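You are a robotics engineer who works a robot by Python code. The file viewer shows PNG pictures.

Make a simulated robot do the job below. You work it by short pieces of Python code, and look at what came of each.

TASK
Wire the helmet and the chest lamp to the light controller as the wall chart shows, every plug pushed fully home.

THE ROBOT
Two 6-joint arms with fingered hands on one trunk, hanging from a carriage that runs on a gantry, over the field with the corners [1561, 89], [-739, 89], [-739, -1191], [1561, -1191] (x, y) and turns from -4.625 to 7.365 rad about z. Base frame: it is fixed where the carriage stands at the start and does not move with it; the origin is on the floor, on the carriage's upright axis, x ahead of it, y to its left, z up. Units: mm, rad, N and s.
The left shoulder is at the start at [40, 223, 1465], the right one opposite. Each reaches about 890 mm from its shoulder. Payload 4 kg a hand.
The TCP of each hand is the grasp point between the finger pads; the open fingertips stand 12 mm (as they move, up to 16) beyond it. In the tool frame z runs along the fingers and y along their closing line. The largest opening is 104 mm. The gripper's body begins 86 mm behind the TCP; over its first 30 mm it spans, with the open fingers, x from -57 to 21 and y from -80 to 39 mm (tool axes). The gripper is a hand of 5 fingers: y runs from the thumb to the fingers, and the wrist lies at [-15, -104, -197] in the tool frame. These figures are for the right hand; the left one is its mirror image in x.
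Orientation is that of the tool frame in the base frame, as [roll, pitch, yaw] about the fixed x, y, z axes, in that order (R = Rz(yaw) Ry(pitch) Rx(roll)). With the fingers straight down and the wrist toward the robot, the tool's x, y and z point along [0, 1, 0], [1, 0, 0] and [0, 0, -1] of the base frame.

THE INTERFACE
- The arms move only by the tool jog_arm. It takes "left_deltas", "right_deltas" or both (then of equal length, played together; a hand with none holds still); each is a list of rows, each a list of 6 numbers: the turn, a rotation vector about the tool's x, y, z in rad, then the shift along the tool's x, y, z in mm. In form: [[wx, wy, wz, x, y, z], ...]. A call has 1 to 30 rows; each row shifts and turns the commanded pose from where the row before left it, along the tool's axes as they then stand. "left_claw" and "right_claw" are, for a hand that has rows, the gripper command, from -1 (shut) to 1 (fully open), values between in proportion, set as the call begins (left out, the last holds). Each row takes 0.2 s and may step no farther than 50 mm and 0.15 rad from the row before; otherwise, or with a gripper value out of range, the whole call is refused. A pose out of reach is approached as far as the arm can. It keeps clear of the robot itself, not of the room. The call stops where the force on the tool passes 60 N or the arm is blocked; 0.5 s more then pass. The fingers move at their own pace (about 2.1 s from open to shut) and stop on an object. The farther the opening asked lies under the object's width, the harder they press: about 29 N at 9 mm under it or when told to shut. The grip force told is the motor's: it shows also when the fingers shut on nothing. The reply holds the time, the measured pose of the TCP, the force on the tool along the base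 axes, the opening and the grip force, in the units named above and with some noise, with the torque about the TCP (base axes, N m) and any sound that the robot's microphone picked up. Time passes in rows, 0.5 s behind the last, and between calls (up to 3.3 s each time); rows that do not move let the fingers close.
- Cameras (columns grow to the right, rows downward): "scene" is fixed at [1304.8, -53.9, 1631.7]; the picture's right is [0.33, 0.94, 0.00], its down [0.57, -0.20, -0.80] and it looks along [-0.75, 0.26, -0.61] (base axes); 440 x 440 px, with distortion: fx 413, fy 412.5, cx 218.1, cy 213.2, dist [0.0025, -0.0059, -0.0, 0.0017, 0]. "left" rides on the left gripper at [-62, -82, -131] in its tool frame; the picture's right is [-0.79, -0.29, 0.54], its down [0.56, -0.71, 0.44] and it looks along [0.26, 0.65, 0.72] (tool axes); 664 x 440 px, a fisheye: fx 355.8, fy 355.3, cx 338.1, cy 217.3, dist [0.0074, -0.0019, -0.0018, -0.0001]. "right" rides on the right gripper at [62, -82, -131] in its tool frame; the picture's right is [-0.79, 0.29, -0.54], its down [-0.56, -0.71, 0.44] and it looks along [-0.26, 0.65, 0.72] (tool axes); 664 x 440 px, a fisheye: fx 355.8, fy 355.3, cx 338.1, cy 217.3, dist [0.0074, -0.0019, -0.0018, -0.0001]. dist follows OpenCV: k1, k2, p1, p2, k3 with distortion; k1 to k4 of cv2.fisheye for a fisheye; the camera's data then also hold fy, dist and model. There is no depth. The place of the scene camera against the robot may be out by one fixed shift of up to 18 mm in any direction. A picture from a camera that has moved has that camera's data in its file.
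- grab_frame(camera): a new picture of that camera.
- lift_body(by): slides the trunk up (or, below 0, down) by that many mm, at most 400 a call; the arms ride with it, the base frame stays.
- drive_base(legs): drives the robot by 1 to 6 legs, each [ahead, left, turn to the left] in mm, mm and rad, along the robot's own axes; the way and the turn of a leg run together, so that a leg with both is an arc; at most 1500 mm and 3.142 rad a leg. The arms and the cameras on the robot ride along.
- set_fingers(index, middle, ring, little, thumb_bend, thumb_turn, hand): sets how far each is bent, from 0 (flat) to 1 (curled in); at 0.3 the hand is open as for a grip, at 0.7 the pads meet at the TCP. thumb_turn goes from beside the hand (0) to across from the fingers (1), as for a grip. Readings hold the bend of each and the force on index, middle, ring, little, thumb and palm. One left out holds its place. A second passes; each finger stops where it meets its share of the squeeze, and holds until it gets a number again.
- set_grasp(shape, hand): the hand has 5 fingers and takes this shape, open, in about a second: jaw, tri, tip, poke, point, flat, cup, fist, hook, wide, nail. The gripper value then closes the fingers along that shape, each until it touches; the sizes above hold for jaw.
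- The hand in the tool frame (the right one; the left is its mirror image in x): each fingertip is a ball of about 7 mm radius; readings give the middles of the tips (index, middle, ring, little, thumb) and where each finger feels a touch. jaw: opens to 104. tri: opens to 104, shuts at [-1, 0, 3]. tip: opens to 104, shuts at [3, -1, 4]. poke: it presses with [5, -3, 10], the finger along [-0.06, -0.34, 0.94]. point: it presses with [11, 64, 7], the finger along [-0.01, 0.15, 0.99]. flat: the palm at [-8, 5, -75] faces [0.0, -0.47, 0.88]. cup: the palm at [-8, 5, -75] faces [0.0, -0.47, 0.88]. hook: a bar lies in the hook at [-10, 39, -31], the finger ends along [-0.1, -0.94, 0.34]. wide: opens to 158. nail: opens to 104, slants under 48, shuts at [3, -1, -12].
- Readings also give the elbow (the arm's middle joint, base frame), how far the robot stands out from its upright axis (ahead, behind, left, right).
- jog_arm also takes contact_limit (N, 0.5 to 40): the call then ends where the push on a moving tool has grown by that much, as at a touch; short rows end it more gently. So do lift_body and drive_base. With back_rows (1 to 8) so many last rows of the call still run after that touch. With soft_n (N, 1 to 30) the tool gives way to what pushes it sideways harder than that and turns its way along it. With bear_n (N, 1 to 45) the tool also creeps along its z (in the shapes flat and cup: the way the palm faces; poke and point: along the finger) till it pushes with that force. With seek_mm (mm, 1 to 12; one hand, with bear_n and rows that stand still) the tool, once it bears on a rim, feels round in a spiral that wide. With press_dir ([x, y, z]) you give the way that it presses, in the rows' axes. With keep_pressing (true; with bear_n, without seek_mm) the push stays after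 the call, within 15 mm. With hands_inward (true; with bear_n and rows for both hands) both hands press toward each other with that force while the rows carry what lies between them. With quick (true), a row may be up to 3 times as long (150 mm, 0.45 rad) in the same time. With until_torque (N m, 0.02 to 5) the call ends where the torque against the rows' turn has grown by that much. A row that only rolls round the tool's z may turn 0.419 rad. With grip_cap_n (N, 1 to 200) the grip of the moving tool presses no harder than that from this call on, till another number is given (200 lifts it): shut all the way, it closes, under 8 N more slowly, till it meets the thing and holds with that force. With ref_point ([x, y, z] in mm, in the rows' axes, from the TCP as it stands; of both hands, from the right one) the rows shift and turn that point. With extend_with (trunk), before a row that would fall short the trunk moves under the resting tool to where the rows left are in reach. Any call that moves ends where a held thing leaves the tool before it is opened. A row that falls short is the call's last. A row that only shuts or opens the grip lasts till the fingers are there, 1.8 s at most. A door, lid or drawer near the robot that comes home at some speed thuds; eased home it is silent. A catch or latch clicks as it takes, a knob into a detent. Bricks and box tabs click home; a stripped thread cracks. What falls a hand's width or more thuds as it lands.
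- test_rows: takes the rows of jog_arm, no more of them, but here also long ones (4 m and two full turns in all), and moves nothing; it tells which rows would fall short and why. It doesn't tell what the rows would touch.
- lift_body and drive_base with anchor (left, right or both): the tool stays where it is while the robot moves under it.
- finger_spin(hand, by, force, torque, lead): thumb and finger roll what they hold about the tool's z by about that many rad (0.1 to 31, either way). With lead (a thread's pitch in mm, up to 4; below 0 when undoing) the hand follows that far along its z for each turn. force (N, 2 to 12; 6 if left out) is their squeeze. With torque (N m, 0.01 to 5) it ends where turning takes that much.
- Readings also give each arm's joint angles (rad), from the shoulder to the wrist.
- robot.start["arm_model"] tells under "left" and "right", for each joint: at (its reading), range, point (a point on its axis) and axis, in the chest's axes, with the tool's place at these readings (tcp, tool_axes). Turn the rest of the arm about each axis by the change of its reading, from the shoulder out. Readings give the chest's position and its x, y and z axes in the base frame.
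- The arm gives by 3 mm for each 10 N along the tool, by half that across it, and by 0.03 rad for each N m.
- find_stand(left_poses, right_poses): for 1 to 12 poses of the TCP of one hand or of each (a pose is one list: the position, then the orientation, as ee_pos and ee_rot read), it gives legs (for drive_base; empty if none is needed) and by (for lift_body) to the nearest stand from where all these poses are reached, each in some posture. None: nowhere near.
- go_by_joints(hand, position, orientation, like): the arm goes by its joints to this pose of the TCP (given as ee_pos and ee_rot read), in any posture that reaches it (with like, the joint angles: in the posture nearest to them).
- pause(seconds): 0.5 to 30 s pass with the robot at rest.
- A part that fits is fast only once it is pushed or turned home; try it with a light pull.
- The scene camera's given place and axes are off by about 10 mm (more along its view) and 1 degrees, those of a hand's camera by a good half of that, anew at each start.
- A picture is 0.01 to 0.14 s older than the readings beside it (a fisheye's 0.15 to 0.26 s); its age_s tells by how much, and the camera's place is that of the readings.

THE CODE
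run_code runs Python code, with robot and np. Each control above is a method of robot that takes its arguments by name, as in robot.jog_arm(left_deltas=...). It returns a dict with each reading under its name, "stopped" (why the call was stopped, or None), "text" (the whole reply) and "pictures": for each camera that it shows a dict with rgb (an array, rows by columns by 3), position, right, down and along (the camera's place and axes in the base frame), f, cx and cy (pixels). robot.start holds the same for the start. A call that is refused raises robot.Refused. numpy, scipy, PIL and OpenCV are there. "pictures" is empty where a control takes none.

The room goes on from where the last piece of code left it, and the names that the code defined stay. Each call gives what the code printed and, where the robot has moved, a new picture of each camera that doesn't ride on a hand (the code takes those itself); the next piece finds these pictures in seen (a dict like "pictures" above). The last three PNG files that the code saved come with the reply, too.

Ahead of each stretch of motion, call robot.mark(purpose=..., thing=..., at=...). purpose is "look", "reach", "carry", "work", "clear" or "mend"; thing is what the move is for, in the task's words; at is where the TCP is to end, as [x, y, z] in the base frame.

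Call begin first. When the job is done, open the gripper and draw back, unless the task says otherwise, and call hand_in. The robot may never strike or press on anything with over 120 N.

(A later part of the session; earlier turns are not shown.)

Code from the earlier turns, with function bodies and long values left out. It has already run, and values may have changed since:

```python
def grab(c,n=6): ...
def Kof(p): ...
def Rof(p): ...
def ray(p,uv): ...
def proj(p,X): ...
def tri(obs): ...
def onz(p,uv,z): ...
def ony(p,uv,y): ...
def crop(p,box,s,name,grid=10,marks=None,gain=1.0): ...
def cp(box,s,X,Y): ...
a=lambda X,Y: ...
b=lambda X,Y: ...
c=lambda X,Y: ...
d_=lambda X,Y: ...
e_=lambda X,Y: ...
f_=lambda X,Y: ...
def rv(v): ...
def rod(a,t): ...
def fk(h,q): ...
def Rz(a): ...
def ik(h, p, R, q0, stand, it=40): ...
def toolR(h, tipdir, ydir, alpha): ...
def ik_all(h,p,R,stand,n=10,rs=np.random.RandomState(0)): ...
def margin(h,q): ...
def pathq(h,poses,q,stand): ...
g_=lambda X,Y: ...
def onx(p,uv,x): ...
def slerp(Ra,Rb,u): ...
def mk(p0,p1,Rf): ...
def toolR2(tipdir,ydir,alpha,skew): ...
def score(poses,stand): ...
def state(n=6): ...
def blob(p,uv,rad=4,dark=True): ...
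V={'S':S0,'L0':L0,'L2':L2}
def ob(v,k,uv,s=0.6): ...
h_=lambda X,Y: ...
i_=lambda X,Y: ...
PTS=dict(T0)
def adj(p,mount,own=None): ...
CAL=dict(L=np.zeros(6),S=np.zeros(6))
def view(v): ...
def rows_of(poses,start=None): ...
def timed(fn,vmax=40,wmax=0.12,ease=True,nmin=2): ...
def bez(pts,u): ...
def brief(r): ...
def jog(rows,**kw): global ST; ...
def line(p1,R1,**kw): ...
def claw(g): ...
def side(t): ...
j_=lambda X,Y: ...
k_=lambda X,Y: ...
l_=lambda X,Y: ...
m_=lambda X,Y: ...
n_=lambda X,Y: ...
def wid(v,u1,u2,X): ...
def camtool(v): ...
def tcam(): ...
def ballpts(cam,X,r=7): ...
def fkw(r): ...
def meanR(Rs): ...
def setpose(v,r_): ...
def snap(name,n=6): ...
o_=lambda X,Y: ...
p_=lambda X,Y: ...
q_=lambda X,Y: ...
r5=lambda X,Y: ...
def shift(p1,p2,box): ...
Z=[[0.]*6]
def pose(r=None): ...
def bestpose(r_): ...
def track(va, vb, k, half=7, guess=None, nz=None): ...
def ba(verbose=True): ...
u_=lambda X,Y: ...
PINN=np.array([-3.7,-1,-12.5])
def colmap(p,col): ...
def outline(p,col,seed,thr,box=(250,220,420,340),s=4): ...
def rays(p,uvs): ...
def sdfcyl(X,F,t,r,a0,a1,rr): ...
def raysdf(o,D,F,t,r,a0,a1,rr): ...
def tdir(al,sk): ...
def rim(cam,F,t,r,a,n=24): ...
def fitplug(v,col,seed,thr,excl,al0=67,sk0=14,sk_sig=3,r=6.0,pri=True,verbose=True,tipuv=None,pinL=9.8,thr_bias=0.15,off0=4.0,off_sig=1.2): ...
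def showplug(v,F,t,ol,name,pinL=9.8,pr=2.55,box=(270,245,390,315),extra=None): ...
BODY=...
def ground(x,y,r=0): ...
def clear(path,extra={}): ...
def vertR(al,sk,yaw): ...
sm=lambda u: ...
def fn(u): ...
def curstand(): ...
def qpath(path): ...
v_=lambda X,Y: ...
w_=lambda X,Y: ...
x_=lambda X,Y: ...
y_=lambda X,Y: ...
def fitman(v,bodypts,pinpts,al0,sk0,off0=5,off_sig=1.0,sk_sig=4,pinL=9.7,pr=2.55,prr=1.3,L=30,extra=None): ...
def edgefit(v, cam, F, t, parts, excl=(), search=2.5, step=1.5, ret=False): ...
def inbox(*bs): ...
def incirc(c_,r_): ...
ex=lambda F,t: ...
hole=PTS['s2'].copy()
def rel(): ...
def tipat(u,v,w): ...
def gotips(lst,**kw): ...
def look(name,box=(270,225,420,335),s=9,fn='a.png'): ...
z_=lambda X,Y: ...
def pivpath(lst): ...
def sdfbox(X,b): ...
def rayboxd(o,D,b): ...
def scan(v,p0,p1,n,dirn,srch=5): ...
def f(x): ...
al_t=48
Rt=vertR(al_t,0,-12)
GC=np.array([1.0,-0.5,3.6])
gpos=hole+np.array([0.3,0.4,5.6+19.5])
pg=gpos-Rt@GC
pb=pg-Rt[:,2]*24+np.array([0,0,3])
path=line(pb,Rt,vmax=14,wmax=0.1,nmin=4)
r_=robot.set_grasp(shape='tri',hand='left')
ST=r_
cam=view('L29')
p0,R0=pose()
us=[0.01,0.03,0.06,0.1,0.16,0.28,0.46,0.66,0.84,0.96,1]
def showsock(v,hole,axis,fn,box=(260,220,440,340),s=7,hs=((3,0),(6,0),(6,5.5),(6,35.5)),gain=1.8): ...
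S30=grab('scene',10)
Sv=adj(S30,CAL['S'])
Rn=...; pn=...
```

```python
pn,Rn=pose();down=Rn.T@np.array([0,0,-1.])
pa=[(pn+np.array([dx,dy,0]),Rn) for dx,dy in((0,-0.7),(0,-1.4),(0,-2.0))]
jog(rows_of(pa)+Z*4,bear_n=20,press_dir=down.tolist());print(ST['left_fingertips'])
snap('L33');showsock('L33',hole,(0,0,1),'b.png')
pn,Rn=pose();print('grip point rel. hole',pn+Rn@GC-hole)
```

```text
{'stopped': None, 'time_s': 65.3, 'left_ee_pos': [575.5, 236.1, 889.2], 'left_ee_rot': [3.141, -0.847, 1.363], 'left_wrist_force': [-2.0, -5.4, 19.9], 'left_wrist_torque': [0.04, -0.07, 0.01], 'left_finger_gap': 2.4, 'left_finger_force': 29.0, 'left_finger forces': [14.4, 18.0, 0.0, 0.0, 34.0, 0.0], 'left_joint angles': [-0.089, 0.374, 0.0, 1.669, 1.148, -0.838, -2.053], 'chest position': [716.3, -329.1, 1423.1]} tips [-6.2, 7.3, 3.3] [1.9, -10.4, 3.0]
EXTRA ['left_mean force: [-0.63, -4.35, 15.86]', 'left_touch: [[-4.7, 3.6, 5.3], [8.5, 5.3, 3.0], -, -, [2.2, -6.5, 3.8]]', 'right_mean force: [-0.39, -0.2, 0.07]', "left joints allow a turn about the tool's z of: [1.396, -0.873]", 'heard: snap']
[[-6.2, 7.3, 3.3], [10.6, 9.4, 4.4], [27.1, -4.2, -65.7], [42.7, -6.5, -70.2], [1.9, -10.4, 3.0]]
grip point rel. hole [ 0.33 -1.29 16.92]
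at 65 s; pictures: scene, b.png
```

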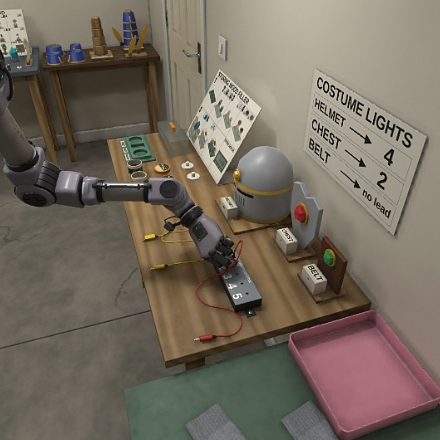

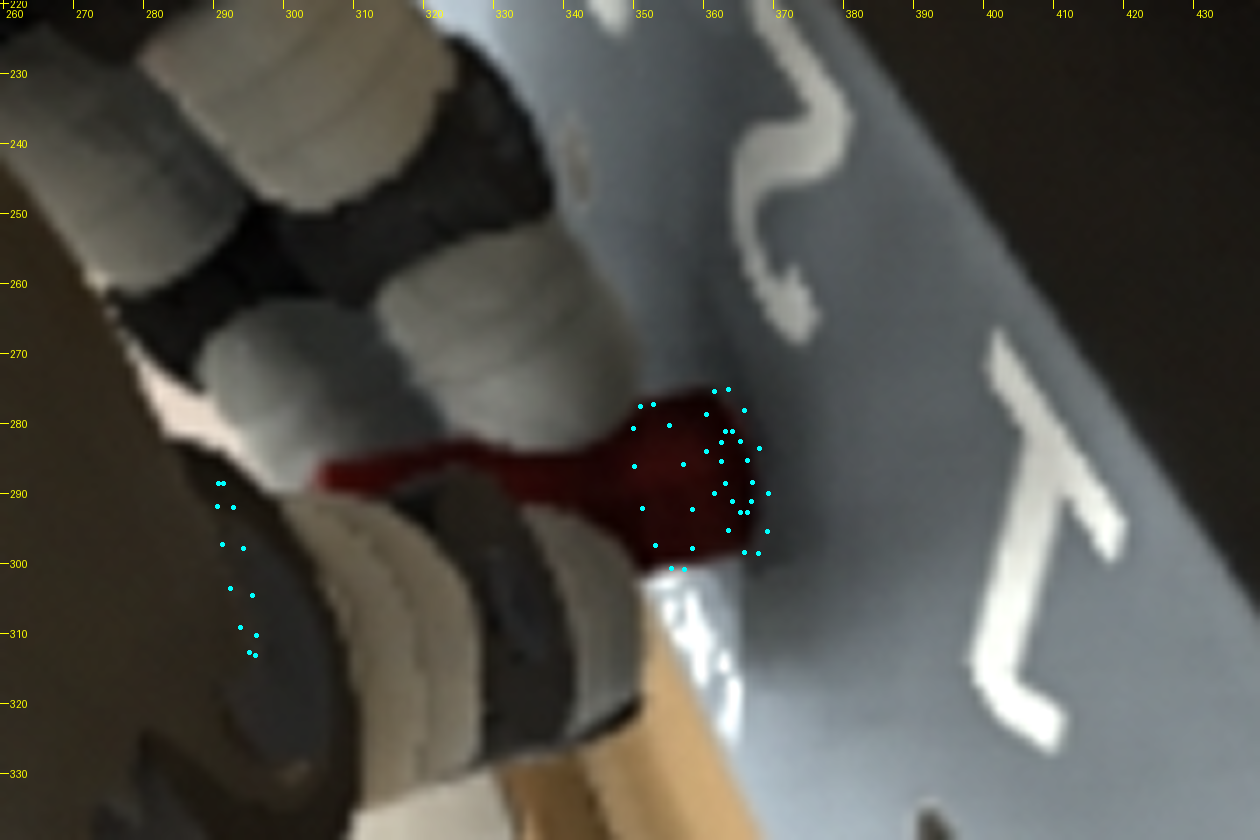

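```python
def pickR(t,beta=23,sk=15.5,roll=1.7):
    t=np.array([t[0],t[1],0.]);t/=np.linalg.norm(t)
    return rv(t*np.radians(roll))@toolR2(t,side(t),np.radians(90-beta),np.radians(sk))
ty=PTS['y1tip']-PTS['y1boot'];ty[2]=0;ty/=np.linalg.norm(ty)
Rg=pickR(ty);want=PTS['y1tip']-ty*(9.6+15.5);want[2]=848;pg=want-Rg@PINN;print(pg)
robot.mark(purpose='clear',thing='red plug in socket 2',at=[560,190,950])
pn,Rn=pose()
pre=[(pn+np.array([0,0.3,1.5]),Rn),(pn+np.array([0,0.5,3.0]),Rn)]
p0=pre[-1][0];pw=pg+np.array([8,18,95]);back=-Rn[:,2]
def fn(u): return bez([p0,p0+back*70,pw+np.array([20,40,40]),pw],u),slerp(Rn,Rg,sm(max(0,(u-0.12)/0.88))*0.85)
path=pre+timed(fn,vmax=32,wmax=0.13);print(len(path),clear(path));Q=qpath(path)
print(robot.test_rows(left_deltas=rows_of(path))['text'])
```

```text
[498.08  59.33 835.  ]
14 {'cam': (np.float64(77.7), 0), 'thumbIP': (np.float64(24.1), 0), 'thumbB': (np.float64(81.2), 0), 'idxPIP': (np.float64(25.1), 0), 'idxDIP': (np.float64(15.7), 0), 'ring': (np.float64(59.3), 0), 'little': (np.float64(78.2), 0), 'littleM': (np.float64(101.9), 0), 'wrist': (np.float64(133.9), 0), 'cuff': (np.float64(112.2), 0)}
margin 0.46 sv 0.29 n 14 [-0.23  0.69  1.96  1.26 -1.38 -0.81] max dq [0.07 0.04 0.11 0.06 0.08 0.21]
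every row is in reach
left fingertips at the last pose, as now bent (base frame): [[515.0, 72.0, 921.0], [514.0, 87.0, 917.0], [498.0, 117.0, 981.0], [492.0, 133.0, 982.0], [497.0, 77.0, 920.0]]
at 65 s; pictures: scene
```

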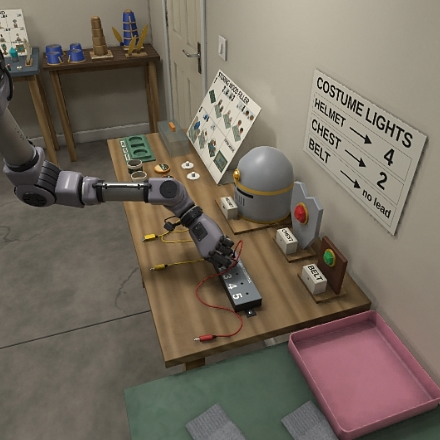

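```python
jog(rows_of(path),left_claw=claw(40))
robot.mark(purpose='reach',thing='yellow lead, controller plug',at=pg.round().tolist())
r_=robot.set_grasp(shape='nail',hand='left');ST=r_;brief(r_)
snap('L34');S34=grab('scene',10)
crop(V['L34'],(0,0,664,440),2,'a.png',grid=50,gain=1.3,marks=proj(view('L34'),[PTS[k] for k in('s1','s2','s3','s4','y1tip','y1boot','r2tip','r2boot','tab','cA')]))
crop(S34,(130,200,280,360),8,'b.png',gain=1.2)
```

```text
{'stopped': None, 'time_s': 68.5, 'left_ee_pos': [506.7, 77.0, 923.7], 'left_ee_rot': [-3.102, 0.224, 1.755], 'left_wrist_force': [-0.3, 0.5, -0.3], 'left_wrist_torque': [-0.02, -0.02, 0.0], 'left_finger_gap': 39.6, 'left_finger_force': 0.2, 'left_finger forces': [0.0, 0.1, 0.0, 0.0, 0.0, 0.0], 'left_joint angles': [-0.211, 0.661, 0.0, 1.932, 1.241, -1.4, -0.822], 'chest position': [716.7, -329.5, 1422.9]} tips [-8.1, 26.7, 4.6] [0.3, -28.0, 3.1]
EXTRA ["left joints allow a turn about the tool's z of: [0.698, -2.967]"]
{'stopped': None, 'time_s': 69.4, 'left_ee_pos': [506.7, 77.4, 923.9], 'left_ee_rot': [-3.102, 0.224, 1.755], 'left_wrist_force': [-0.1, -0.9, 0.5], 'left_wrist_torque': [0.0, -0.01, -0.01], 'left_finger_gap': 99.2, 'left_finger_force': 0.1, 'left_finger forces': [0.0, 0.1, 0.0, 0.0, 0.0, 0.0], 'left_joint angles': [-0.209, 0.661, 0.0, 1.932, 1.239, -1.401, -0.822], 'chest position': [716.7, -329.5, 1422.9]} tips [-10.6, 56.4, 3.2] [0.8, -59.2, 1.6]
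at 69 s; pictures: scene, a.png, b.png
```

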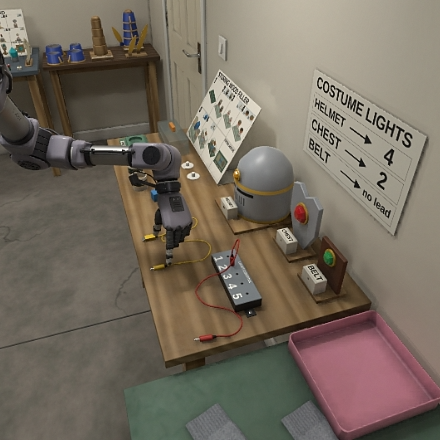

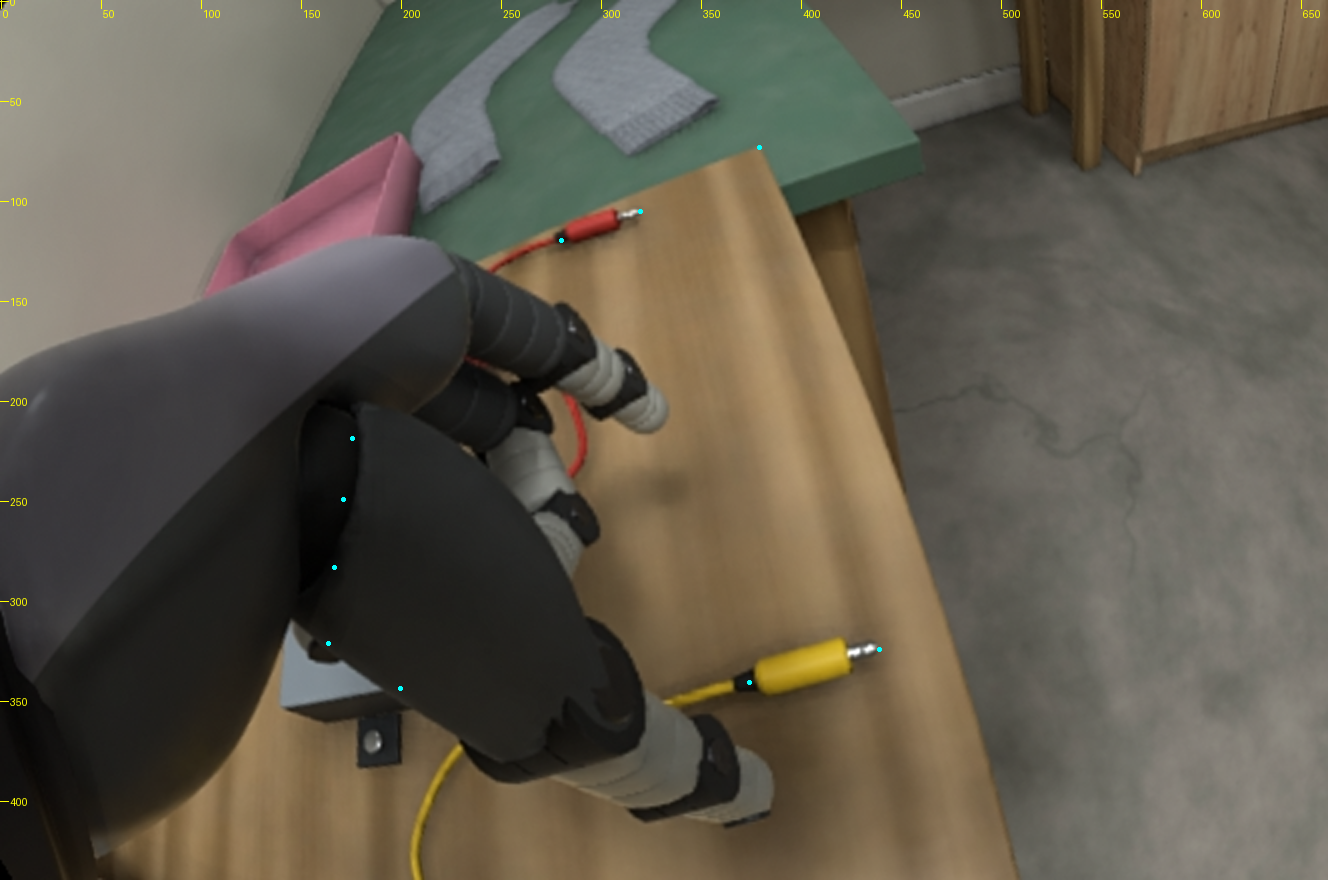

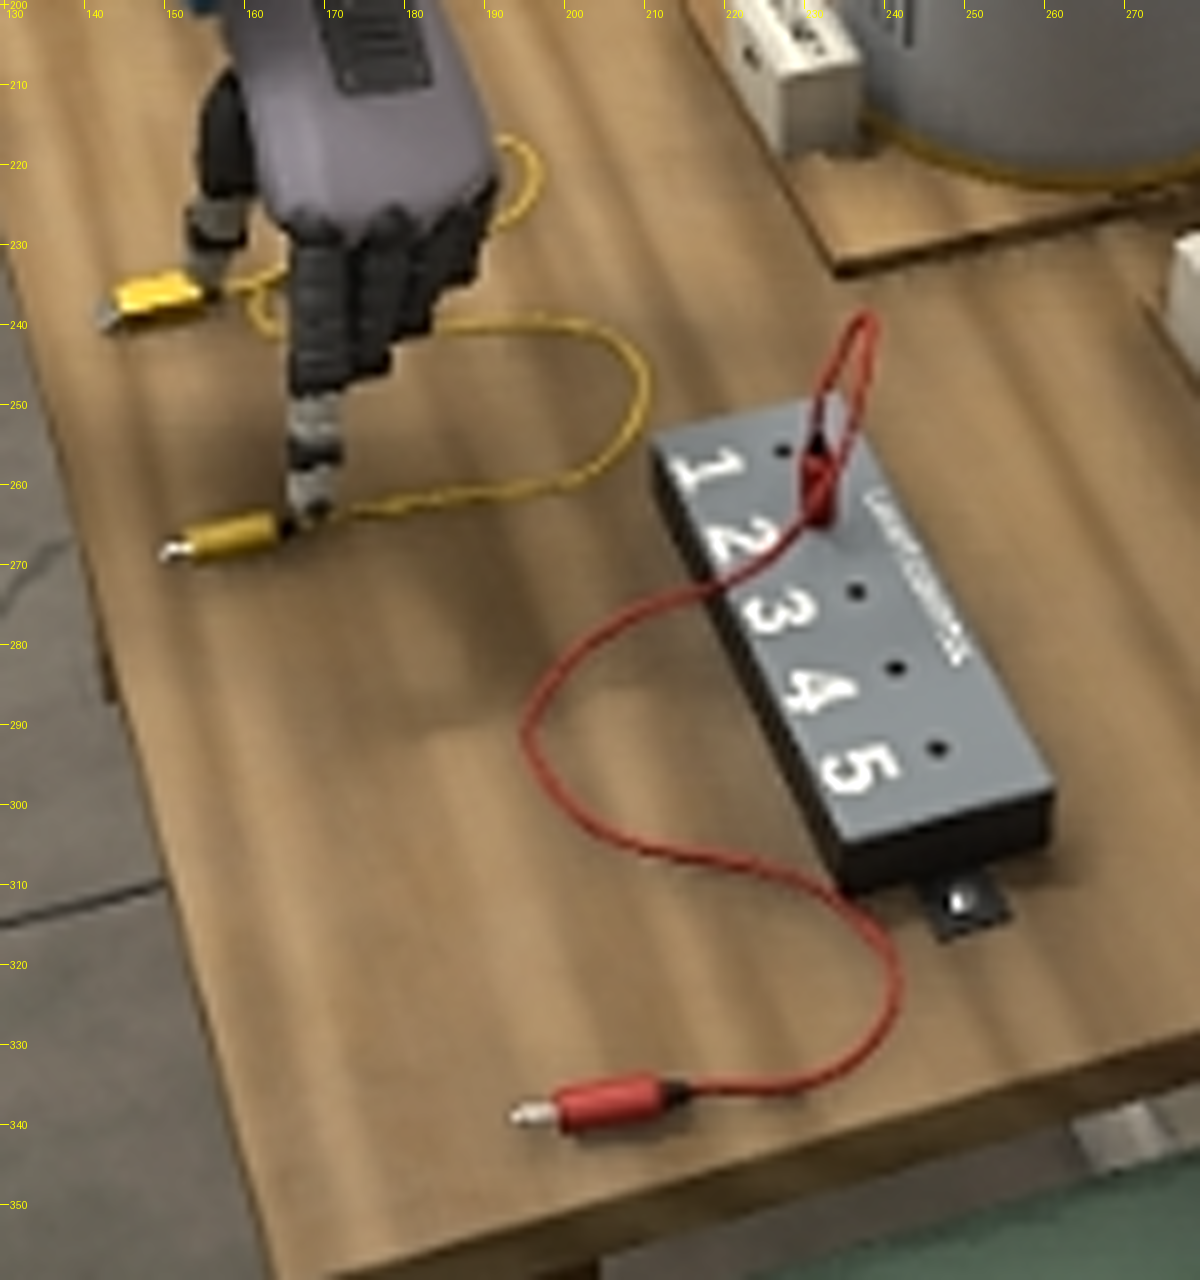

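```python
p0,R0=pose();p1=pg+np.array([0,0,3.5])
us=[0.03,0.09,0.17,0.26,0.36,0.46,0.57,0.69,0.81,0.92,1]
path=[(bez([p0,p1+np.array([0,0,45]),p1],u),slerp(R0,Rg,min(1,u*1.25))) for u in us];print([round(p[0][2]) for p in path])
jog(rows_of(path)+Z*1,left_claw=claw(24))
snap('L35');pn,Rn=pose();print('pinch',pn+Rn@PINN,'want',want,[pn+Rn@V['L35']['tips'][i] for i in (0,4)])
crop(V['L35'],(260,210,410,360),8,'b.png',gain=1.5,marks=proj(view('L35'),[PTS['y1tip'],PTS['y1tip']-ty*9.6,PTS['y1tip']-ty*39.6]))
```

```text
[921, 916, 910, 902, 894, 886, 876, 866, 855, 846, 839]
{'stopped': None, 'time_s': 72.1, 'left_ee_pos': [498.1, 59.3, 839.3], 'left_ee_rot': [-3.059, 0.395, 1.831], 'left_wrist_force': [-0.9, -0.5, -0.3], 'left_wrist_torque': [0.0, 0.0, 0.01], 'left_finger_gap': 23.7, 'left_finger_force': 0.0, 'left_finger forces': [0.0, 0.0, 0.0, 0.0, 0.0, 0.0], 'left_joint angles': [-0.108, 0.494, 0.0, 1.578, 1.175, -1.48, -0.956], 'chest position': [716.6, -329.4, 1422.9]} tips [-8.0, 18.6, -12.0] [-0.9, -19.9, -13.3]
EXTRA ["left joints allow a turn about the tool's z of: [0.698, -2.967]"]
pinch [498.03  60.82 851.79] want [497.75  60.69 848.  ] [array([518.1 ,  61.23, 851.51]), array([478.99,  59.36, 852.86])]
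at 72 s; pictures: scene, b.png
```

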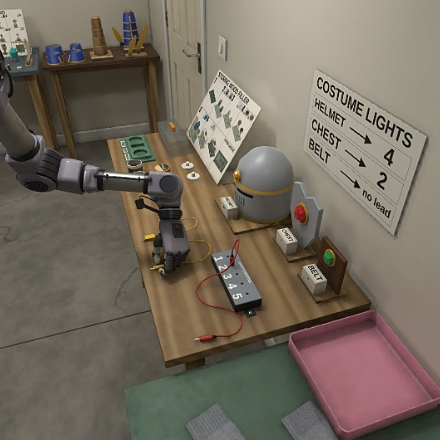

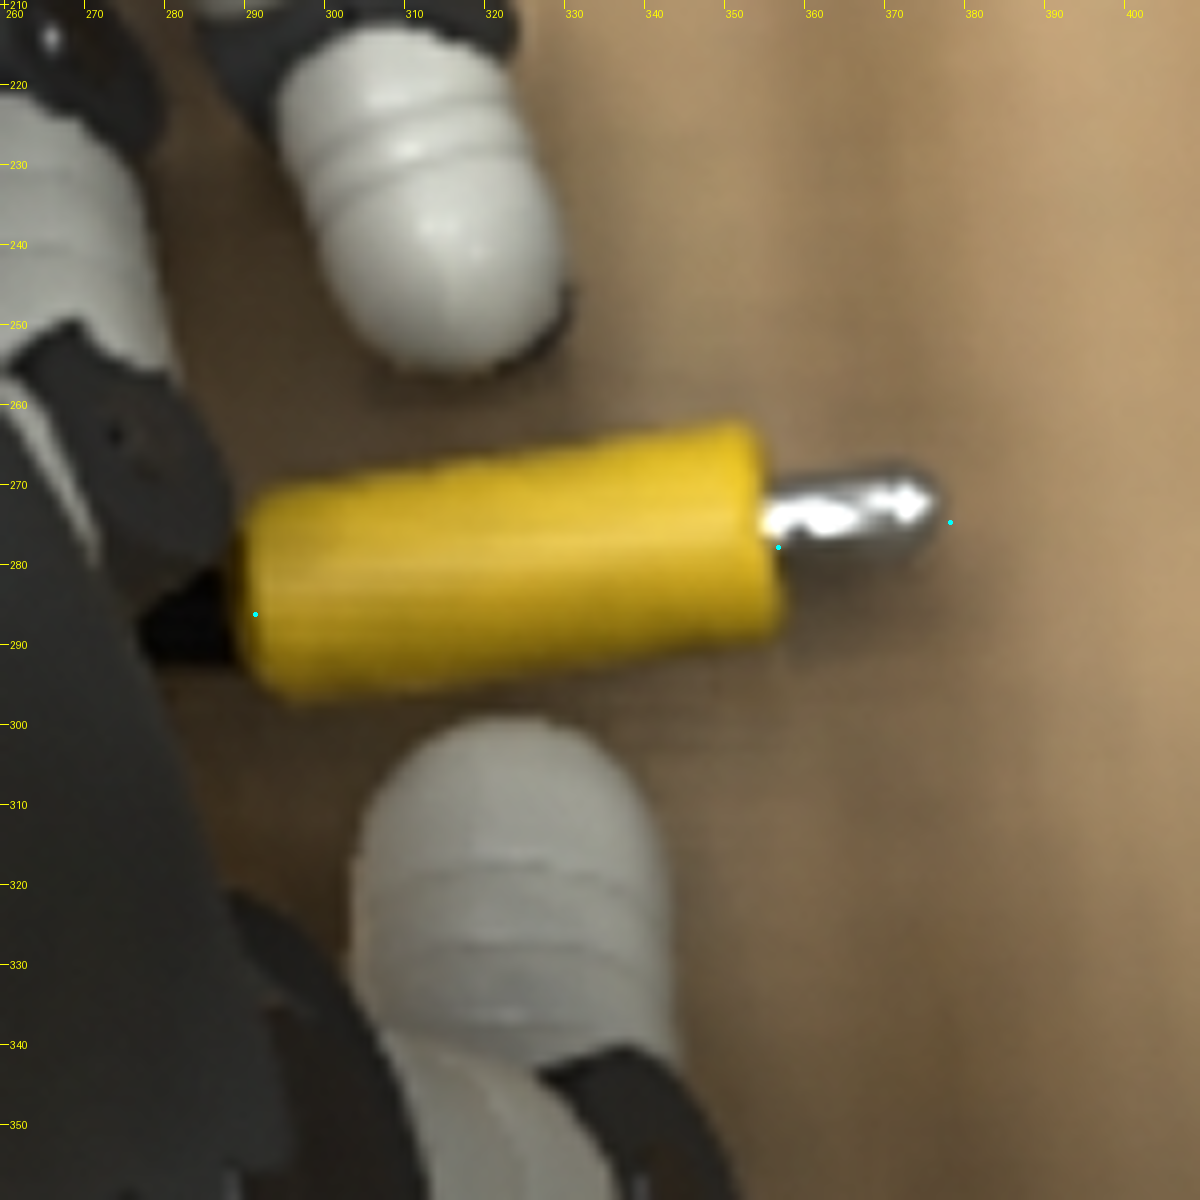

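```python
print(pose())
print(ST.keys())
print(ST['text'][:2500])
print(ty,Rg,pg,want)
```

```text
(array([498.38,  59.44, 838.79]), array([[-0.24,  0.97,  0.02],
       [ 0.89,  0.23, -0.39],
       [-0.39, -0.08, -0.92]]))
dict_keys(['stopped', 'text', 'time_s', 'left_ee_pos', 'left_ee_rot', 'left_wrist_force', 'left_wrist_torque', 'left_finger_gap', 'left_finger_force', 'left_shape', 'left_bend', 'left_finger forces', 'left_fingertips', 'left_joint angles', 'left_elbow', 'right_ee_pos', 'right_ee_rot', 'right_wrist_force', 'right_wrist_torque', 'right_finger_gap', 'right_finger_force', 'right_shape', 'right_bend', 'right_finger forces', 'right_fingertips', 'right_joint angles', 'right_elbow', "left joints allow a turn about the tool's z of", 'trunk travel left (down, up)', 'robot x, y, heading', 'stands out', 'chest position', 'chest axes', 'pictures'])
time_s: 72.1
left_ee_pos: [498.1, 59.3, 839.3]
left_ee_rot: [-3.059, 0.395, 1.831]
left_wrist_force: [-0.9, -0.5, -0.3]
left_wrist_torque: [0.0, 0.0, 0.01]
left_finger_gap: 23.7
left_finger_force: 0.0
left_shape: nail
left_bend: [0.71, 0.93, 0.95, 0.96, 0.5, 1.0]
left_finger forces: [0.0, 0.0, 0.0, 0.0, 0.0, 0.0]
left_fingertips: [[-8.0, 18.6, -12.0], [10.3, -4.6, -46.4], [26.0, -7.6, -56.4], [42.3, -10.4, -62.1], [-0.9, -19.9, -13.3]]
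left_joint angles: [-0.108, 0.494, 0.0, 1.578, 1.175, -1.48, -0.956]
left_elbow: [358.3, -179.6, 1119.1]
right_ee_pos: [1297.4, 111.0, 993.2]
right_ee_rot: [3.141, 0.001, 2.84]
right_wrist_force: [-0.5, 0.1, -0.6]
right_wrist_torque: [0.01, -0.02, -0.01]
right_finger_gap: 103.6
right_finger_force: 0.1
right_shape: jaw
right_bend: [0.3, 0.3, 0.3, 0.3, 0.3, 0.98]
right_finger forces: [0.1, 0.0, 0.0, 0.1, 0.0, 0.0]
right_fingertips: [[11.5, 57.9, 2.8], [-9.0, 59.3, 4.0], [-31.2, 58.7, 0.8], [-54.2, 55.6, -18.0], [0.4, -59.5, 2.6]]
right_joint angles: [0.377, 0.384, 0.0, 1.454, 0.4, -1.194, -0.047]
right_elbow: [1105.8, -257.1, 1138.2]
left joints allow a turn about the tool's z of: [0.698, -2.967]
trunk travel left (down, up): [-676.0, 124.0]
robot x, y, heading: [717.9, -327.4, 1.272]
stands out: [668.0, 94.0, 498.0, 487.0]
chest position: [716.6, -329.4, 1422.9]
chest axes: [[0.2975, 0.9547, 0.0], [-0.9547, 0.2975, 0.0001], [0.0001, 0.0, 1.0]]
[-0.02 -1.    0.  ] [[-0.24  0.97  0.02]
 [ 0.89  0.23 -0.39]
 [-0.38 -0.08 -0.92]] [498.08  59.33 835.  ] [497.75  60.69 848.  ]
at 72 s; pictures: none, as the robot has not moved
```

```python
pn,Rn=pose()
down=(Rn.T@np.array([0,0,-1.])).tolist()
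r=jog(Z*4 if isinstance(Z[0],list) else [Z]*4,bear_n=3,press_dir=down)
pn,Rn=pose()
ft=np.array(ST['left_fingertips'])
print('idx',pn+Rn@ft[0],'thumb',pn+Rn@ft[4], 'pinch',pn+Rn@PINN)
print(ST['left_finger forces'],ST['left_wrist_force'],ST['left_wrist_torque'])
```

```text
{'stopped': None, 'time_s': 73.2, 'left_ee_pos': [499.2, 58.5, 834.6], 'left_ee_rot': [-3.059, 0.395, 1.831], 'left_wrist_force': [0.1, 0.7, 1.4], 'left_wrist_torque': [0.0, -0.05, 0.02], 'left_finger_gap': 24.2, 'left_finger_force': 0.0, 'left_finger forces': [1.7, 0.0, 0.1, 0.1, 0.7, 0.0], 'left_joint angles': [-0.105, 0.489, 0.0, 1.566, 1.169, -1.477, -0.967], 'chest position': [716.7, -329.5, 1423.0]} tips [-8.0, 18.6, -12.0] [-0.9, -19.9, -13.3]
EXTRA ['left_mean force: [0.01, -0.21, 0.31]', 'left_touch: [[-2.9, 15.3, -5.7], -, -, -, [3.9, -13.9, -6.5]]', 'right_mean force: [0.1, -0.13, 0.13]', "left joints allow a turn about the tool's z of: [0.873, -3.142]"]
idx [518.47  60.78 847.51] thumb [479.36  58.93 848.88] pinch [498.4   60.38 847.79]
[1.7, 0.0, 0.1, 0.1, 0.7, 0.0] [0.1, 0.7, 1.4] [0.0, -0.05, 0.02]
at 73 s; pictures: scene
```

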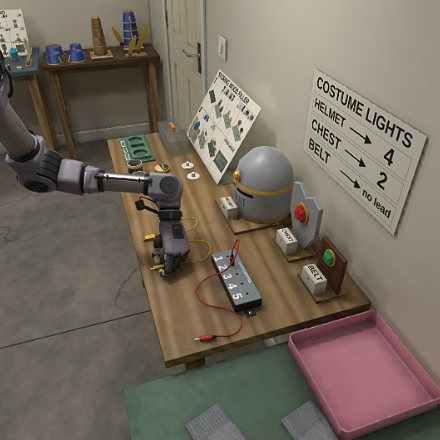

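```python
r=jog(Z*6,bear_n=3,press_dir=down,left_claw=-1,grip_cap_n=6)
pn,Rn=pose()
ft=np.array(ST['left_fingertips'])
print('idx',pn+Rn@ft[0],'thumb',pn+Rn@ft[4], 'pinch',pn+Rn@PINN)
v=snap('y1shut')
from PIL import Image
Image.fromarray(v['rgb'] if isinstance(v,dict) and 'rgb' in v else v['left']['rgb']).save('/tmp/a.png')
print(v.keys())
```

```text
{'stopped': None, 'time_s': 74.9, 'left_ee_pos': [499.5, 59.0, 834.6], 'left_ee_rot': [-3.059, 0.395, 1.831], 'left_wrist_force': [-0.1, 0.2, 2.2], 'left_wrist_torque': [0.02, 0.02, -0.02], 'left_finger_gap': 7.5, 'left_finger_force': 3.2, 'left_finger forces': [4.5, 0.0, 0.0, 0.1, 4.7, 0.1], 'left_joint angles': [-0.103, 0.489, 0.0, 1.566, 1.168, -1.477, -0.967], 'chest position': [716.6, -329.4, 1422.9]} tips [-7.0, 7.9, -11.3] [-0.8, -13.2, -13.4]
EXTRA ['left_mean force: [-0.27, -0.13, 2.29]', 'left_touch: [[-4.4, 5.3, -10.9], -, -, -, [-1.1, -6.8, -12.2]]', 'right_mean force: [-0.06, -0.13, -0.16]', "left joints allow a turn about the tool's z of: [0.873, -3.142]"]
idx [507.99  59.88 847.49] thumb [485.99  61.47 848.64] pinch [498.54  61.29 848.  ]
Traceback (most recent call last):
  File "code70", line 7, in <module>
    Image.fromarray(v['rgb'] if isinstance(v,dict) and 'rgb' in v else v['left']['rgb']).save('/tmp/a.png')
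    ~~~~~~~~~~~~~~~^^^^^^^^^^^^^^^^^^^^^^^^^^^^^^^^^^^^^^^^^^^^^^^^^^^^^^^^^^^^^^^^^^^^^
TypeError: Cannot handle this data type: (1, 1, 3), <f4
at 75 s; pictures: scene
```

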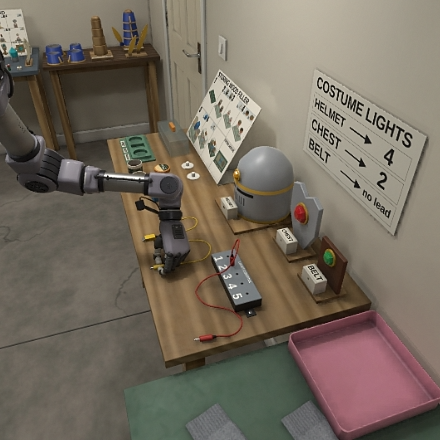

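```python
Image.fromarray(np.clip(V['y1shut']['rgb'],0,255).astype(np.uint8)).save('/tmp/a.png')
```

```text
at 75 s; pictures: a.png
```

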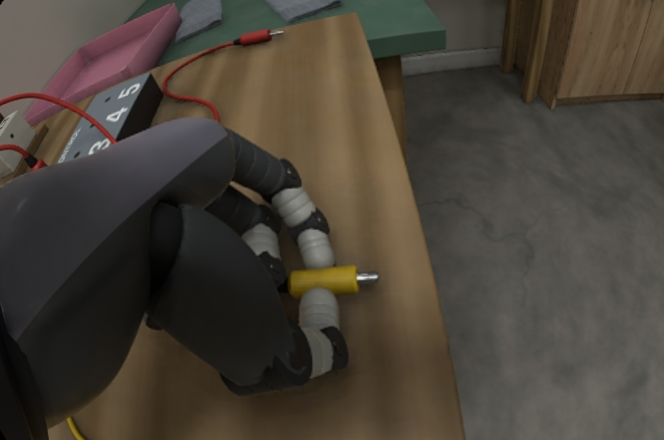

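```python
print(BODY)
S1=adj(grab('scene',6),CAL['S'])
crop(S1,(130,190,290,360),6,'a.png',gain=1.3)
crop(V['y1shut'],(0,20,300,200),4,'b.png',gain=1.4,grid=20)
```

```text
{'cam': ((-67, -95, -146), 19), 'thumbIP': ((-3, -35, -24), 10), 'thumbB': ((-12, -45, -80), 13), 'idxPIP': ((-10, 38, -32), 9), 'idxDIP': ((-8, 26, -14), 8), 'ring': ((33, 20, -35), 9), 'little': ((48, 19, -45), 8), 'littleM': ((50, 20, -80), 9), 'wrist': ((15, -104, -197), 58), 'cuff': ((15, -60, -140), 42)}
at 75 s; pictures: a.png, b.png
```

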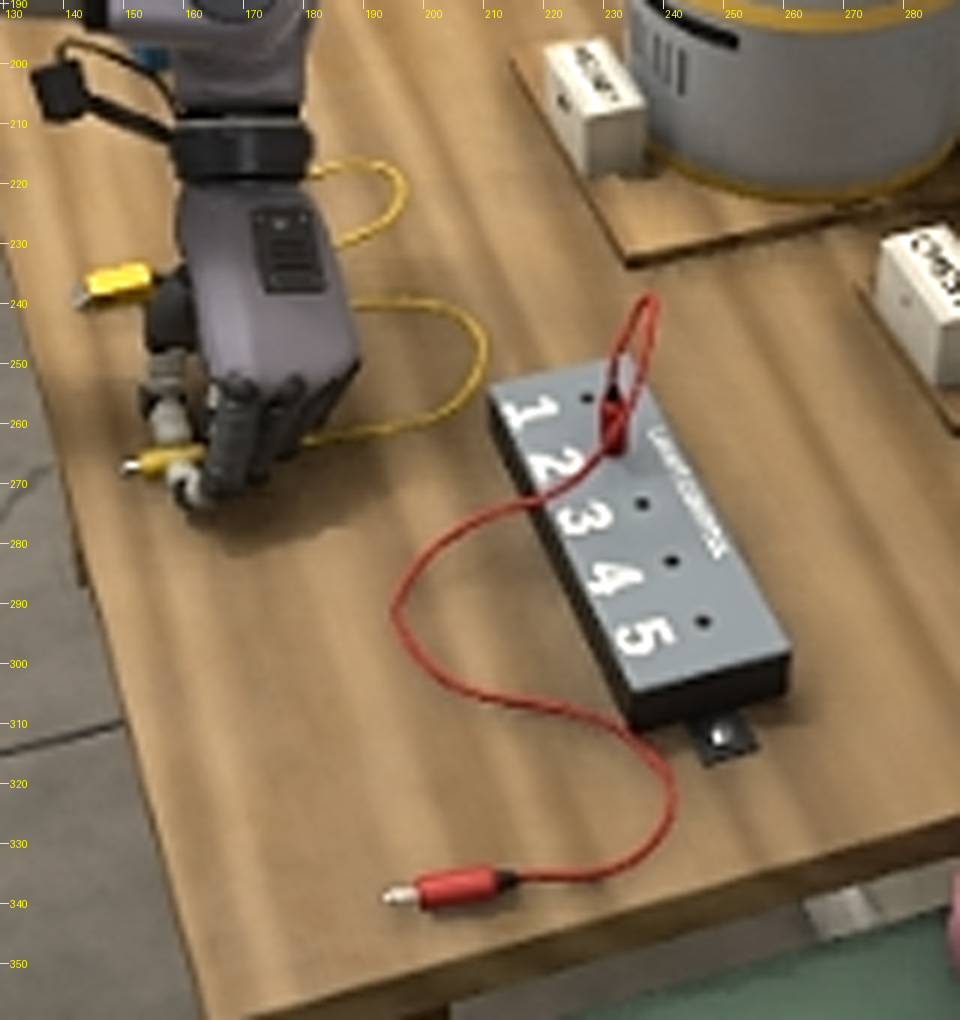

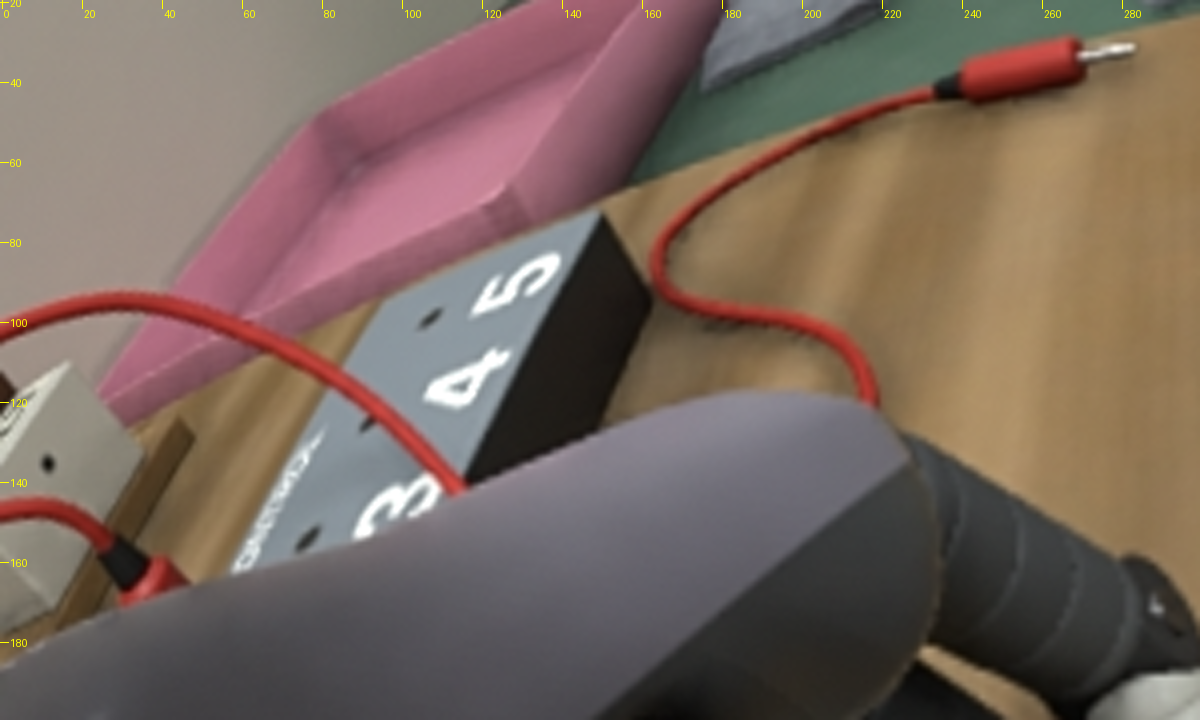

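```python
sc=np.array([(238,238.7),(238,243),(236,251),(233.5,258),(230,265),(225,270),(219,272.5),(210,275.5),(202,281),(195.5,291)])
from scipy.interpolate import interp1d
fs=interp1d(np.arange(len(sc)),sc,axis=0,kind='cubic');us=np.linspace(0,len(sc)-1,300)
vh=view('y1shut')
RED=[]
for uv in [(0,102),(15,96.5),(32,94.5),(50,98),(70,106.5),(90,119.5),(105,131.5),(116,142)]:
    c=[tri([(vh,uv),(S1,fs(u))]) for u in us];e=np.array([x[1][0] for x in c]);i=e.argmin();print(uv,c[i][0],round(e[i],1),fs(us[i]));RED.append(c[i][0])
print([onz(S1,q,842) for q in [(202,281),(195.5,291),(200,301),(210,305.5),(225,308.5),(236,314),(241,323),(235,333),(225,335.7),(215,336)]])
print('r2',onz(S1,(193.3,338.8),846.3),onz(S1,(199,338),846.3),onz(S1,(212,336.4),846.3), tri([(S1,(193.3,338.8)),(vh,(283,31.3))]),tri([(S1,(214,336.2)),(vh,(236,41))]))
print('y2',onz(S1,(141.5,239.5),844),onz(S1,(144,238.5),844),onz(S1,(154,236),844))
```

```text
(0, 102) [593.13 247.65 946.54] 0.1 [237.24 246.49]
(15, 96.5) [601.4  241.64 941.27] 0.1 [236.1  250.66]
(32, 94.5) [608.79 234.74 933.3 ] 0.0 [234.44 255.6 ]
(50, 98) [613.75 227.52 922.21] 0.1 [232.27 260.86]
(70, 106.5) [615.64 218.81 908.32] 0.0 [229.17 266.13]
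(90, 119.5) [612.16 207.55 893.78] 0.0 [224.39 270.38]
(105, 131.5) [605.48 196.92 883.85] 0.1 [219.53 272.34]
(116, 142) [599.23 188.98 876.55] 0.0 [215.77 273.45]
[array([581.43, 156.82, 842.  ]), array([609.51, 131.05, 842.  ]), array([644.85, 132.49, 842.  ]), array([666.38, 151.68, 842.  ]), array([686.91, 183.5 , 842.  ]), array([711.18, 203.  , 842.  ]), array([739.84, 204.79, 842.  ]), array([761.86, 181.52, 842.  ]), array([761.56, 157.27, 842.  ]), array([755.1 , 135.35, 842.  ])]
r2 [749.77  85.58 846.3 ] [751.79  98.39 846.3 ] [757.   127.58 846.3 ] (array([751.11,  84.87, 848.05]), [0.4222491760167443, 0.4222491760167192]) (array([758.8 , 132.38, 847.92]), [0.6845681451645041, 0.6845681451645037])
y2 [367.86  36.14 844.  ] [365.71  43.91 844.  ] [363.8   74.09 844.  ]
at 75 s; pictures: none, as the robot has not moved
```

```python
hole=np.array([645.9,241.6,870.4])
REDP=np.array([(575.7,241.6,905),(577,244,925),(583,249,945)]+[tuple(x) for x in RED]+[(590,175,858),(581,157,842)])
REDP=np.array([REDP[int(u)]*(1-u%1)+REDP[min(int(u)+1,len(REDP)-1)]*(u%1) for u in np.arange(0,len(REDP)-1,.1)])
def cordclear(path,pts,extra={}):
    out={}
    for k,(c_,r_) in {**BODY,**extra}.items():
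        vals=[np.linalg.norm(pts-(p+R@np.array(c_,float)),axis=1).min()-r_-2 for p,R in path];out[k]=(round(min(vals),1),int(np.argmin(vals)))
    return out
TIPg=np.array([-28.,-10.5,-9.5])
p0,R0=pose()
def carry_y1(yaw,h=30):
    R1=vertR(67,16,yaw);p1=hole+np.array([0,0,h])-R1@TIPg
    a=p0+np.array([0,0,33.])
    pts=[a,a+np.array([5,0,60]),p1+np.array([25,-90,60]),p1+np.array([5,-20,22]),p1]
    fn=lambda u:(bez(pts,u),slerp(R0,R1,sm(min(1,u/0.9))))
    return [(p0+np.array([0,0,z]),R0) for z in (4,11,21,33)]+timed(fn,vmax=24,wmax=0.10,ease=True)
for yaw in (0,10,20,30):
    path=carry_y1(yaw);print(yaw,len(path));qpath(path);print(clear(path));print(cordclear(path,REDP,{'thumbT':((-1,-13,-13),7)}))
    Rt=vertR(48,0,yaw);pt=hole+np.array([0,0,24])-Rt@GC
    qpath(path+timed(lambda u:(path[-1][0]*(1-u)+pt*u,slerp(path[-1][1],Rt,u))))
```

```text
0 23
margin 0.41 sv 0.14 n 23 [-0.13  0.1   1.68  1.23 -0.34 -2.27] max dq [0.05 0.06 0.09 0.21 0.11 0.24]
{'cam': (np.float64(38.6), 22), 'thumbIP': (np.float64(14.7), 0), 'thumbB': (np.float64(67.4), 0), 'idxPIP': (np.float64(20.2), 0), 'idxDIP': (np.float64(4.8), 0), 'ring': (np.float64(7.9), 0), 'little': (np.float64(12.4), 0), 'littleM': (np.float64(42.8), 0), 'wrist': (np.float64(89.8), 22), 'cuff': (np.float64(84.4), 0)}
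{'cam': (np.float64(65.1), 22), 'thumbIP': (np.float64(-5.6), 21), 'thumbB': (np.float64(32.2), 22), 'idxPIP': (np.float64(64.5), 22), 'idxDIP': (np.float64(55.7), 22), 'ring': (np.float64(52.7), 22), 'little': (np.float64(60.5), 22), 'littleM': (np.float64(77.0), 22), 'wrist': (np.float64(108.6), 22), 'cuff': (np.float64(69.1), 22), 'thumbT': (np.float64(19.4), 21)}
margin 0.41 sv 0.14 n 29 [-0.07  0.06  1.72  0.64 -0.79 -1.78] max dq [0.05 0.06 0.09 0.21 0.11 0.24]
10 23
margin 0.3 sv 0.12 n 23 [-0.14 -0.03  1.67  0.85 -0.2  -2.01] max dq [0.05 0.07 0.09 0.17 0.13 0.2 ]
{'cam': (np.float64(38.6), 22), 'thumbIP': (np.float64(14.7), 0), 'thumbB': (np.float64(67.4), 0), 'idxPIP': (np.float64(20.2), 0), 'idxDIP': (np.float64(4.8), 0), 'ring': (np.float64(7.9), 0), 'little': (np.float64(12.4), 0), 'littleM': (np.float64(42.8), 0), 'wrist': (np.float64(89.8), 22), 'cuff': (np.float64(84.4), 0)}
{'cam': (np.float64(75.0), 22), 'thumbIP': (np.float64(-8.0), 22), 'thumbB': (np.float64(36.5), 22), 'idxPIP': (np.float64(66.3), 22), 'idxDIP': (np.float64(55.9), 22), 'ring': (np.float64(52.5), 22), 'little': (np.float64(60.6), 22), 'littleM': (np.float64(79.5), 22), 'wrist': (np.float64(112.3), 22), 'cuff': (np.float64(73.4), 22), 'thumbT': (np.float64(17.9), 21)}
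margin 0.3 sv 0.12 n 29 [-0.09 -0.04  1.71  0.39 -0.69 -1.59] max dq [0.05 0.07 0.09 0.17 0.13 0.2 ]
20 23
margin -1 sv 0 n 20 [-0.23 -0.22  1.78  0.02 -0.27 -1.28] max dq [0.02 0.09 0.1  0.12 0.17 0.07]
{'cam': (np.float64(38.6), 22), 'thumbIP': (np.float64(14.7), 0), 'thumbB': (np.float64(67.4), 0), 'idxPIP': (np.float64(20.2), 0), 'idxDIP': (np.float64(4.8), 0), 'ring': (np.float64(7.9), 0), 'little': (np.float64(12.4), 0), 'littleM': (np.float64(42.8), 0), 'wrist': (np.float64(89.8), 22), 'cuff': (np.float64(84.4), 0)}
{'cam': (np.float64(88.5), 22), 'thumbIP': (np.float64(-6.0), 22), 'thumbB': (np.float64(41.9), 22), 'idxPIP': (np.float64(67.4), 22), 'idxDIP': (np.float64(54.8), 20), 'ring': (np.float64(52.0), 22), 'little': (np.float64(60.5), 22), 'littleM': (np.float64(81.8), 0), 'wrist': (np.float64(118.1), 22), 'cuff': (np.float64(77.9), 22), 'thumbT': (np.float64(16.7), 21)}
margin -1 sv 0 n 20 [-0.23 -0.22  1.78  0.02 -0.27 -1.28] max dq [0.02 0.09 0.1  0.12 0.17 0.07]
30 24
margin 0.12 sv 0.05 n 24 [-0.09  0.01  1.31 -2.3  -0.27  1.25] max dq [0.05 0.15 0.21 1.01 0.18 1.14]
{'cam': (np.float64(38.6), 23), 'thumbIP': (np.float64(14.7), 0), 'thumbB': (np.float64(67.4), 0), 'idxPIP': (np.float64(20.2), 0), 'idxDIP': (np.float64(4.8), 0), 'ring': (np.float64(7.9), 0), 'little': (np.float64(12.4), 0), 'littleM': (np.float64(42.8), 0), 'wrist': (np.float64(89.8), 23), 'cuff': (np.float64(84.4), 0)}
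{'cam': (np.float64(104.1), 23), 'thumbIP': (np.float64(-1.7), 23), 'thumbB': (np.float64(47.9), 23), 'idxPIP': (np.float64(68.0), 23), 'idxDIP': (np.float64(52.1), 20), 'ring': (np.float64(51.3), 23), 'little': (np.float64(60.2), 23), 'littleM': (np.float64(81.8), 0), 'wrist': (np.float64(125.6), 23), 'cuff': (np.float64(83.0), 23), 'thumbT': (np.float64(15.9), 22)}
margin 0.12 sv 0.04 n 30 [-0.07 -0.22  1.58 -0.27 -0.5  -1.01] max dq [0.05 0.15 0.21 1.01 0.18 1.14]
at 75 s; pictures: none, as the robot has not moved
```

```python
R1=vertR(67,16,5);p1=hole+np.array([0,0,30])-R1@TIPg
robot.mark(purpose='carry',thing='yellow lead controller plug',at=p1.round(0).tolist())
p0,R0=pose()
r=jog(rows_of([(p0+np.array([0,0,z]),R0) for z in (4,11,18)])+Z*2)
snap('y1lift')
crop(V['y1lift'],(250,225,410,335),7,'a.png',gain=1.5)
```

```text
{'stopped': None, 'time_s': 76.1, 'left_ee_pos': [497.7, 58.7, 852.2], 'left_ee_rot': [-3.059, 0.394, 1.831], 'left_wrist_force': [-0.7, -0.6, 0.2], 'left_wrist_torque': [0.0, -0.03, -0.02], 'left_finger_gap': 7.3, 'left_finger_force': 3.2, 'left_finger forces': [2.4, 0.1, 0.1, 0.1, 2.4, 0.0], 'left_joint angles': [-0.124, 0.518, 0.0, 1.634, 1.194, -1.487, -0.916], 'chest position': [716.7, -329.5, 1422.9]} tips [-5.8, 9.1, -12.1] [0.3, -14.4, -12.5]
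EXTRA ['left_mean force: [-0.26, -0.23, 0.22]', 'left_touch: [[-5.1, 3.2, -11.3], -, -, -, [-2.0, -7.8, -13.5]]', 'right_mean force: [0.23, -0.33, -0.01]', "left joints allow a turn about the tool's z of: [0.698, -2.967]"]
at 76 s; pictures: scene, a.png
```

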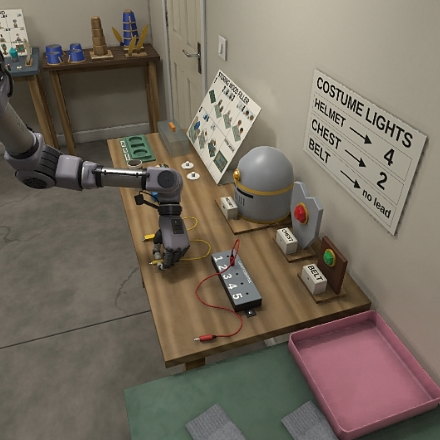

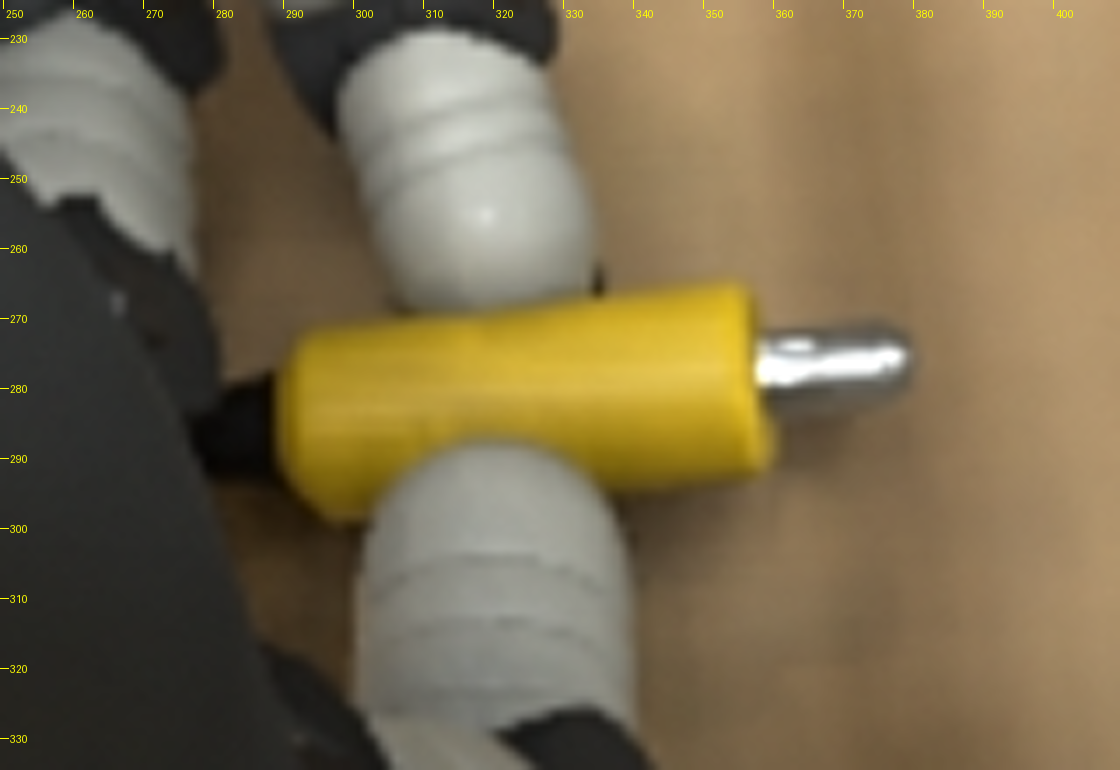

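```python
o_=(250,225)
bp=[cp(o_,7,*q) for q in [(330,330),(450,317),(600,298),(720,284),(757,320),(775,440),(740,474),(650,482),(345,521),(277,410),(300,485)]]
pp=[cp(o_,7,*q) for q in [(800,326),(860,324),(912,358),(800,420),(870,406)]]
F,t=fitman('y1lift',bp,pp,80,12,off0=1,off_sig=2)
showplug('y1lift',F,t,None,'a.png')
```

```text
y1lift F [-17.32  -8.21  -6.5 ] al,sk [79.36 22.03] tip [-26.15 -11.79  -4.7 ] bias 0.03 sd [0.4  0.71 1.28] [3.39 1.47] res [ 0.1  0.   0.  -0.1 -0.4 -0.  -0.2 -0.3  0.4 -0.  -0.3  0.2 -0.1  0.1  0.4  0. ] {'aI': -17.9, 'aT': -14.9, 'dI': 12.0, 'dT': 12.8, 'off': 2.8}
at 76 s; pictures: a.png
```

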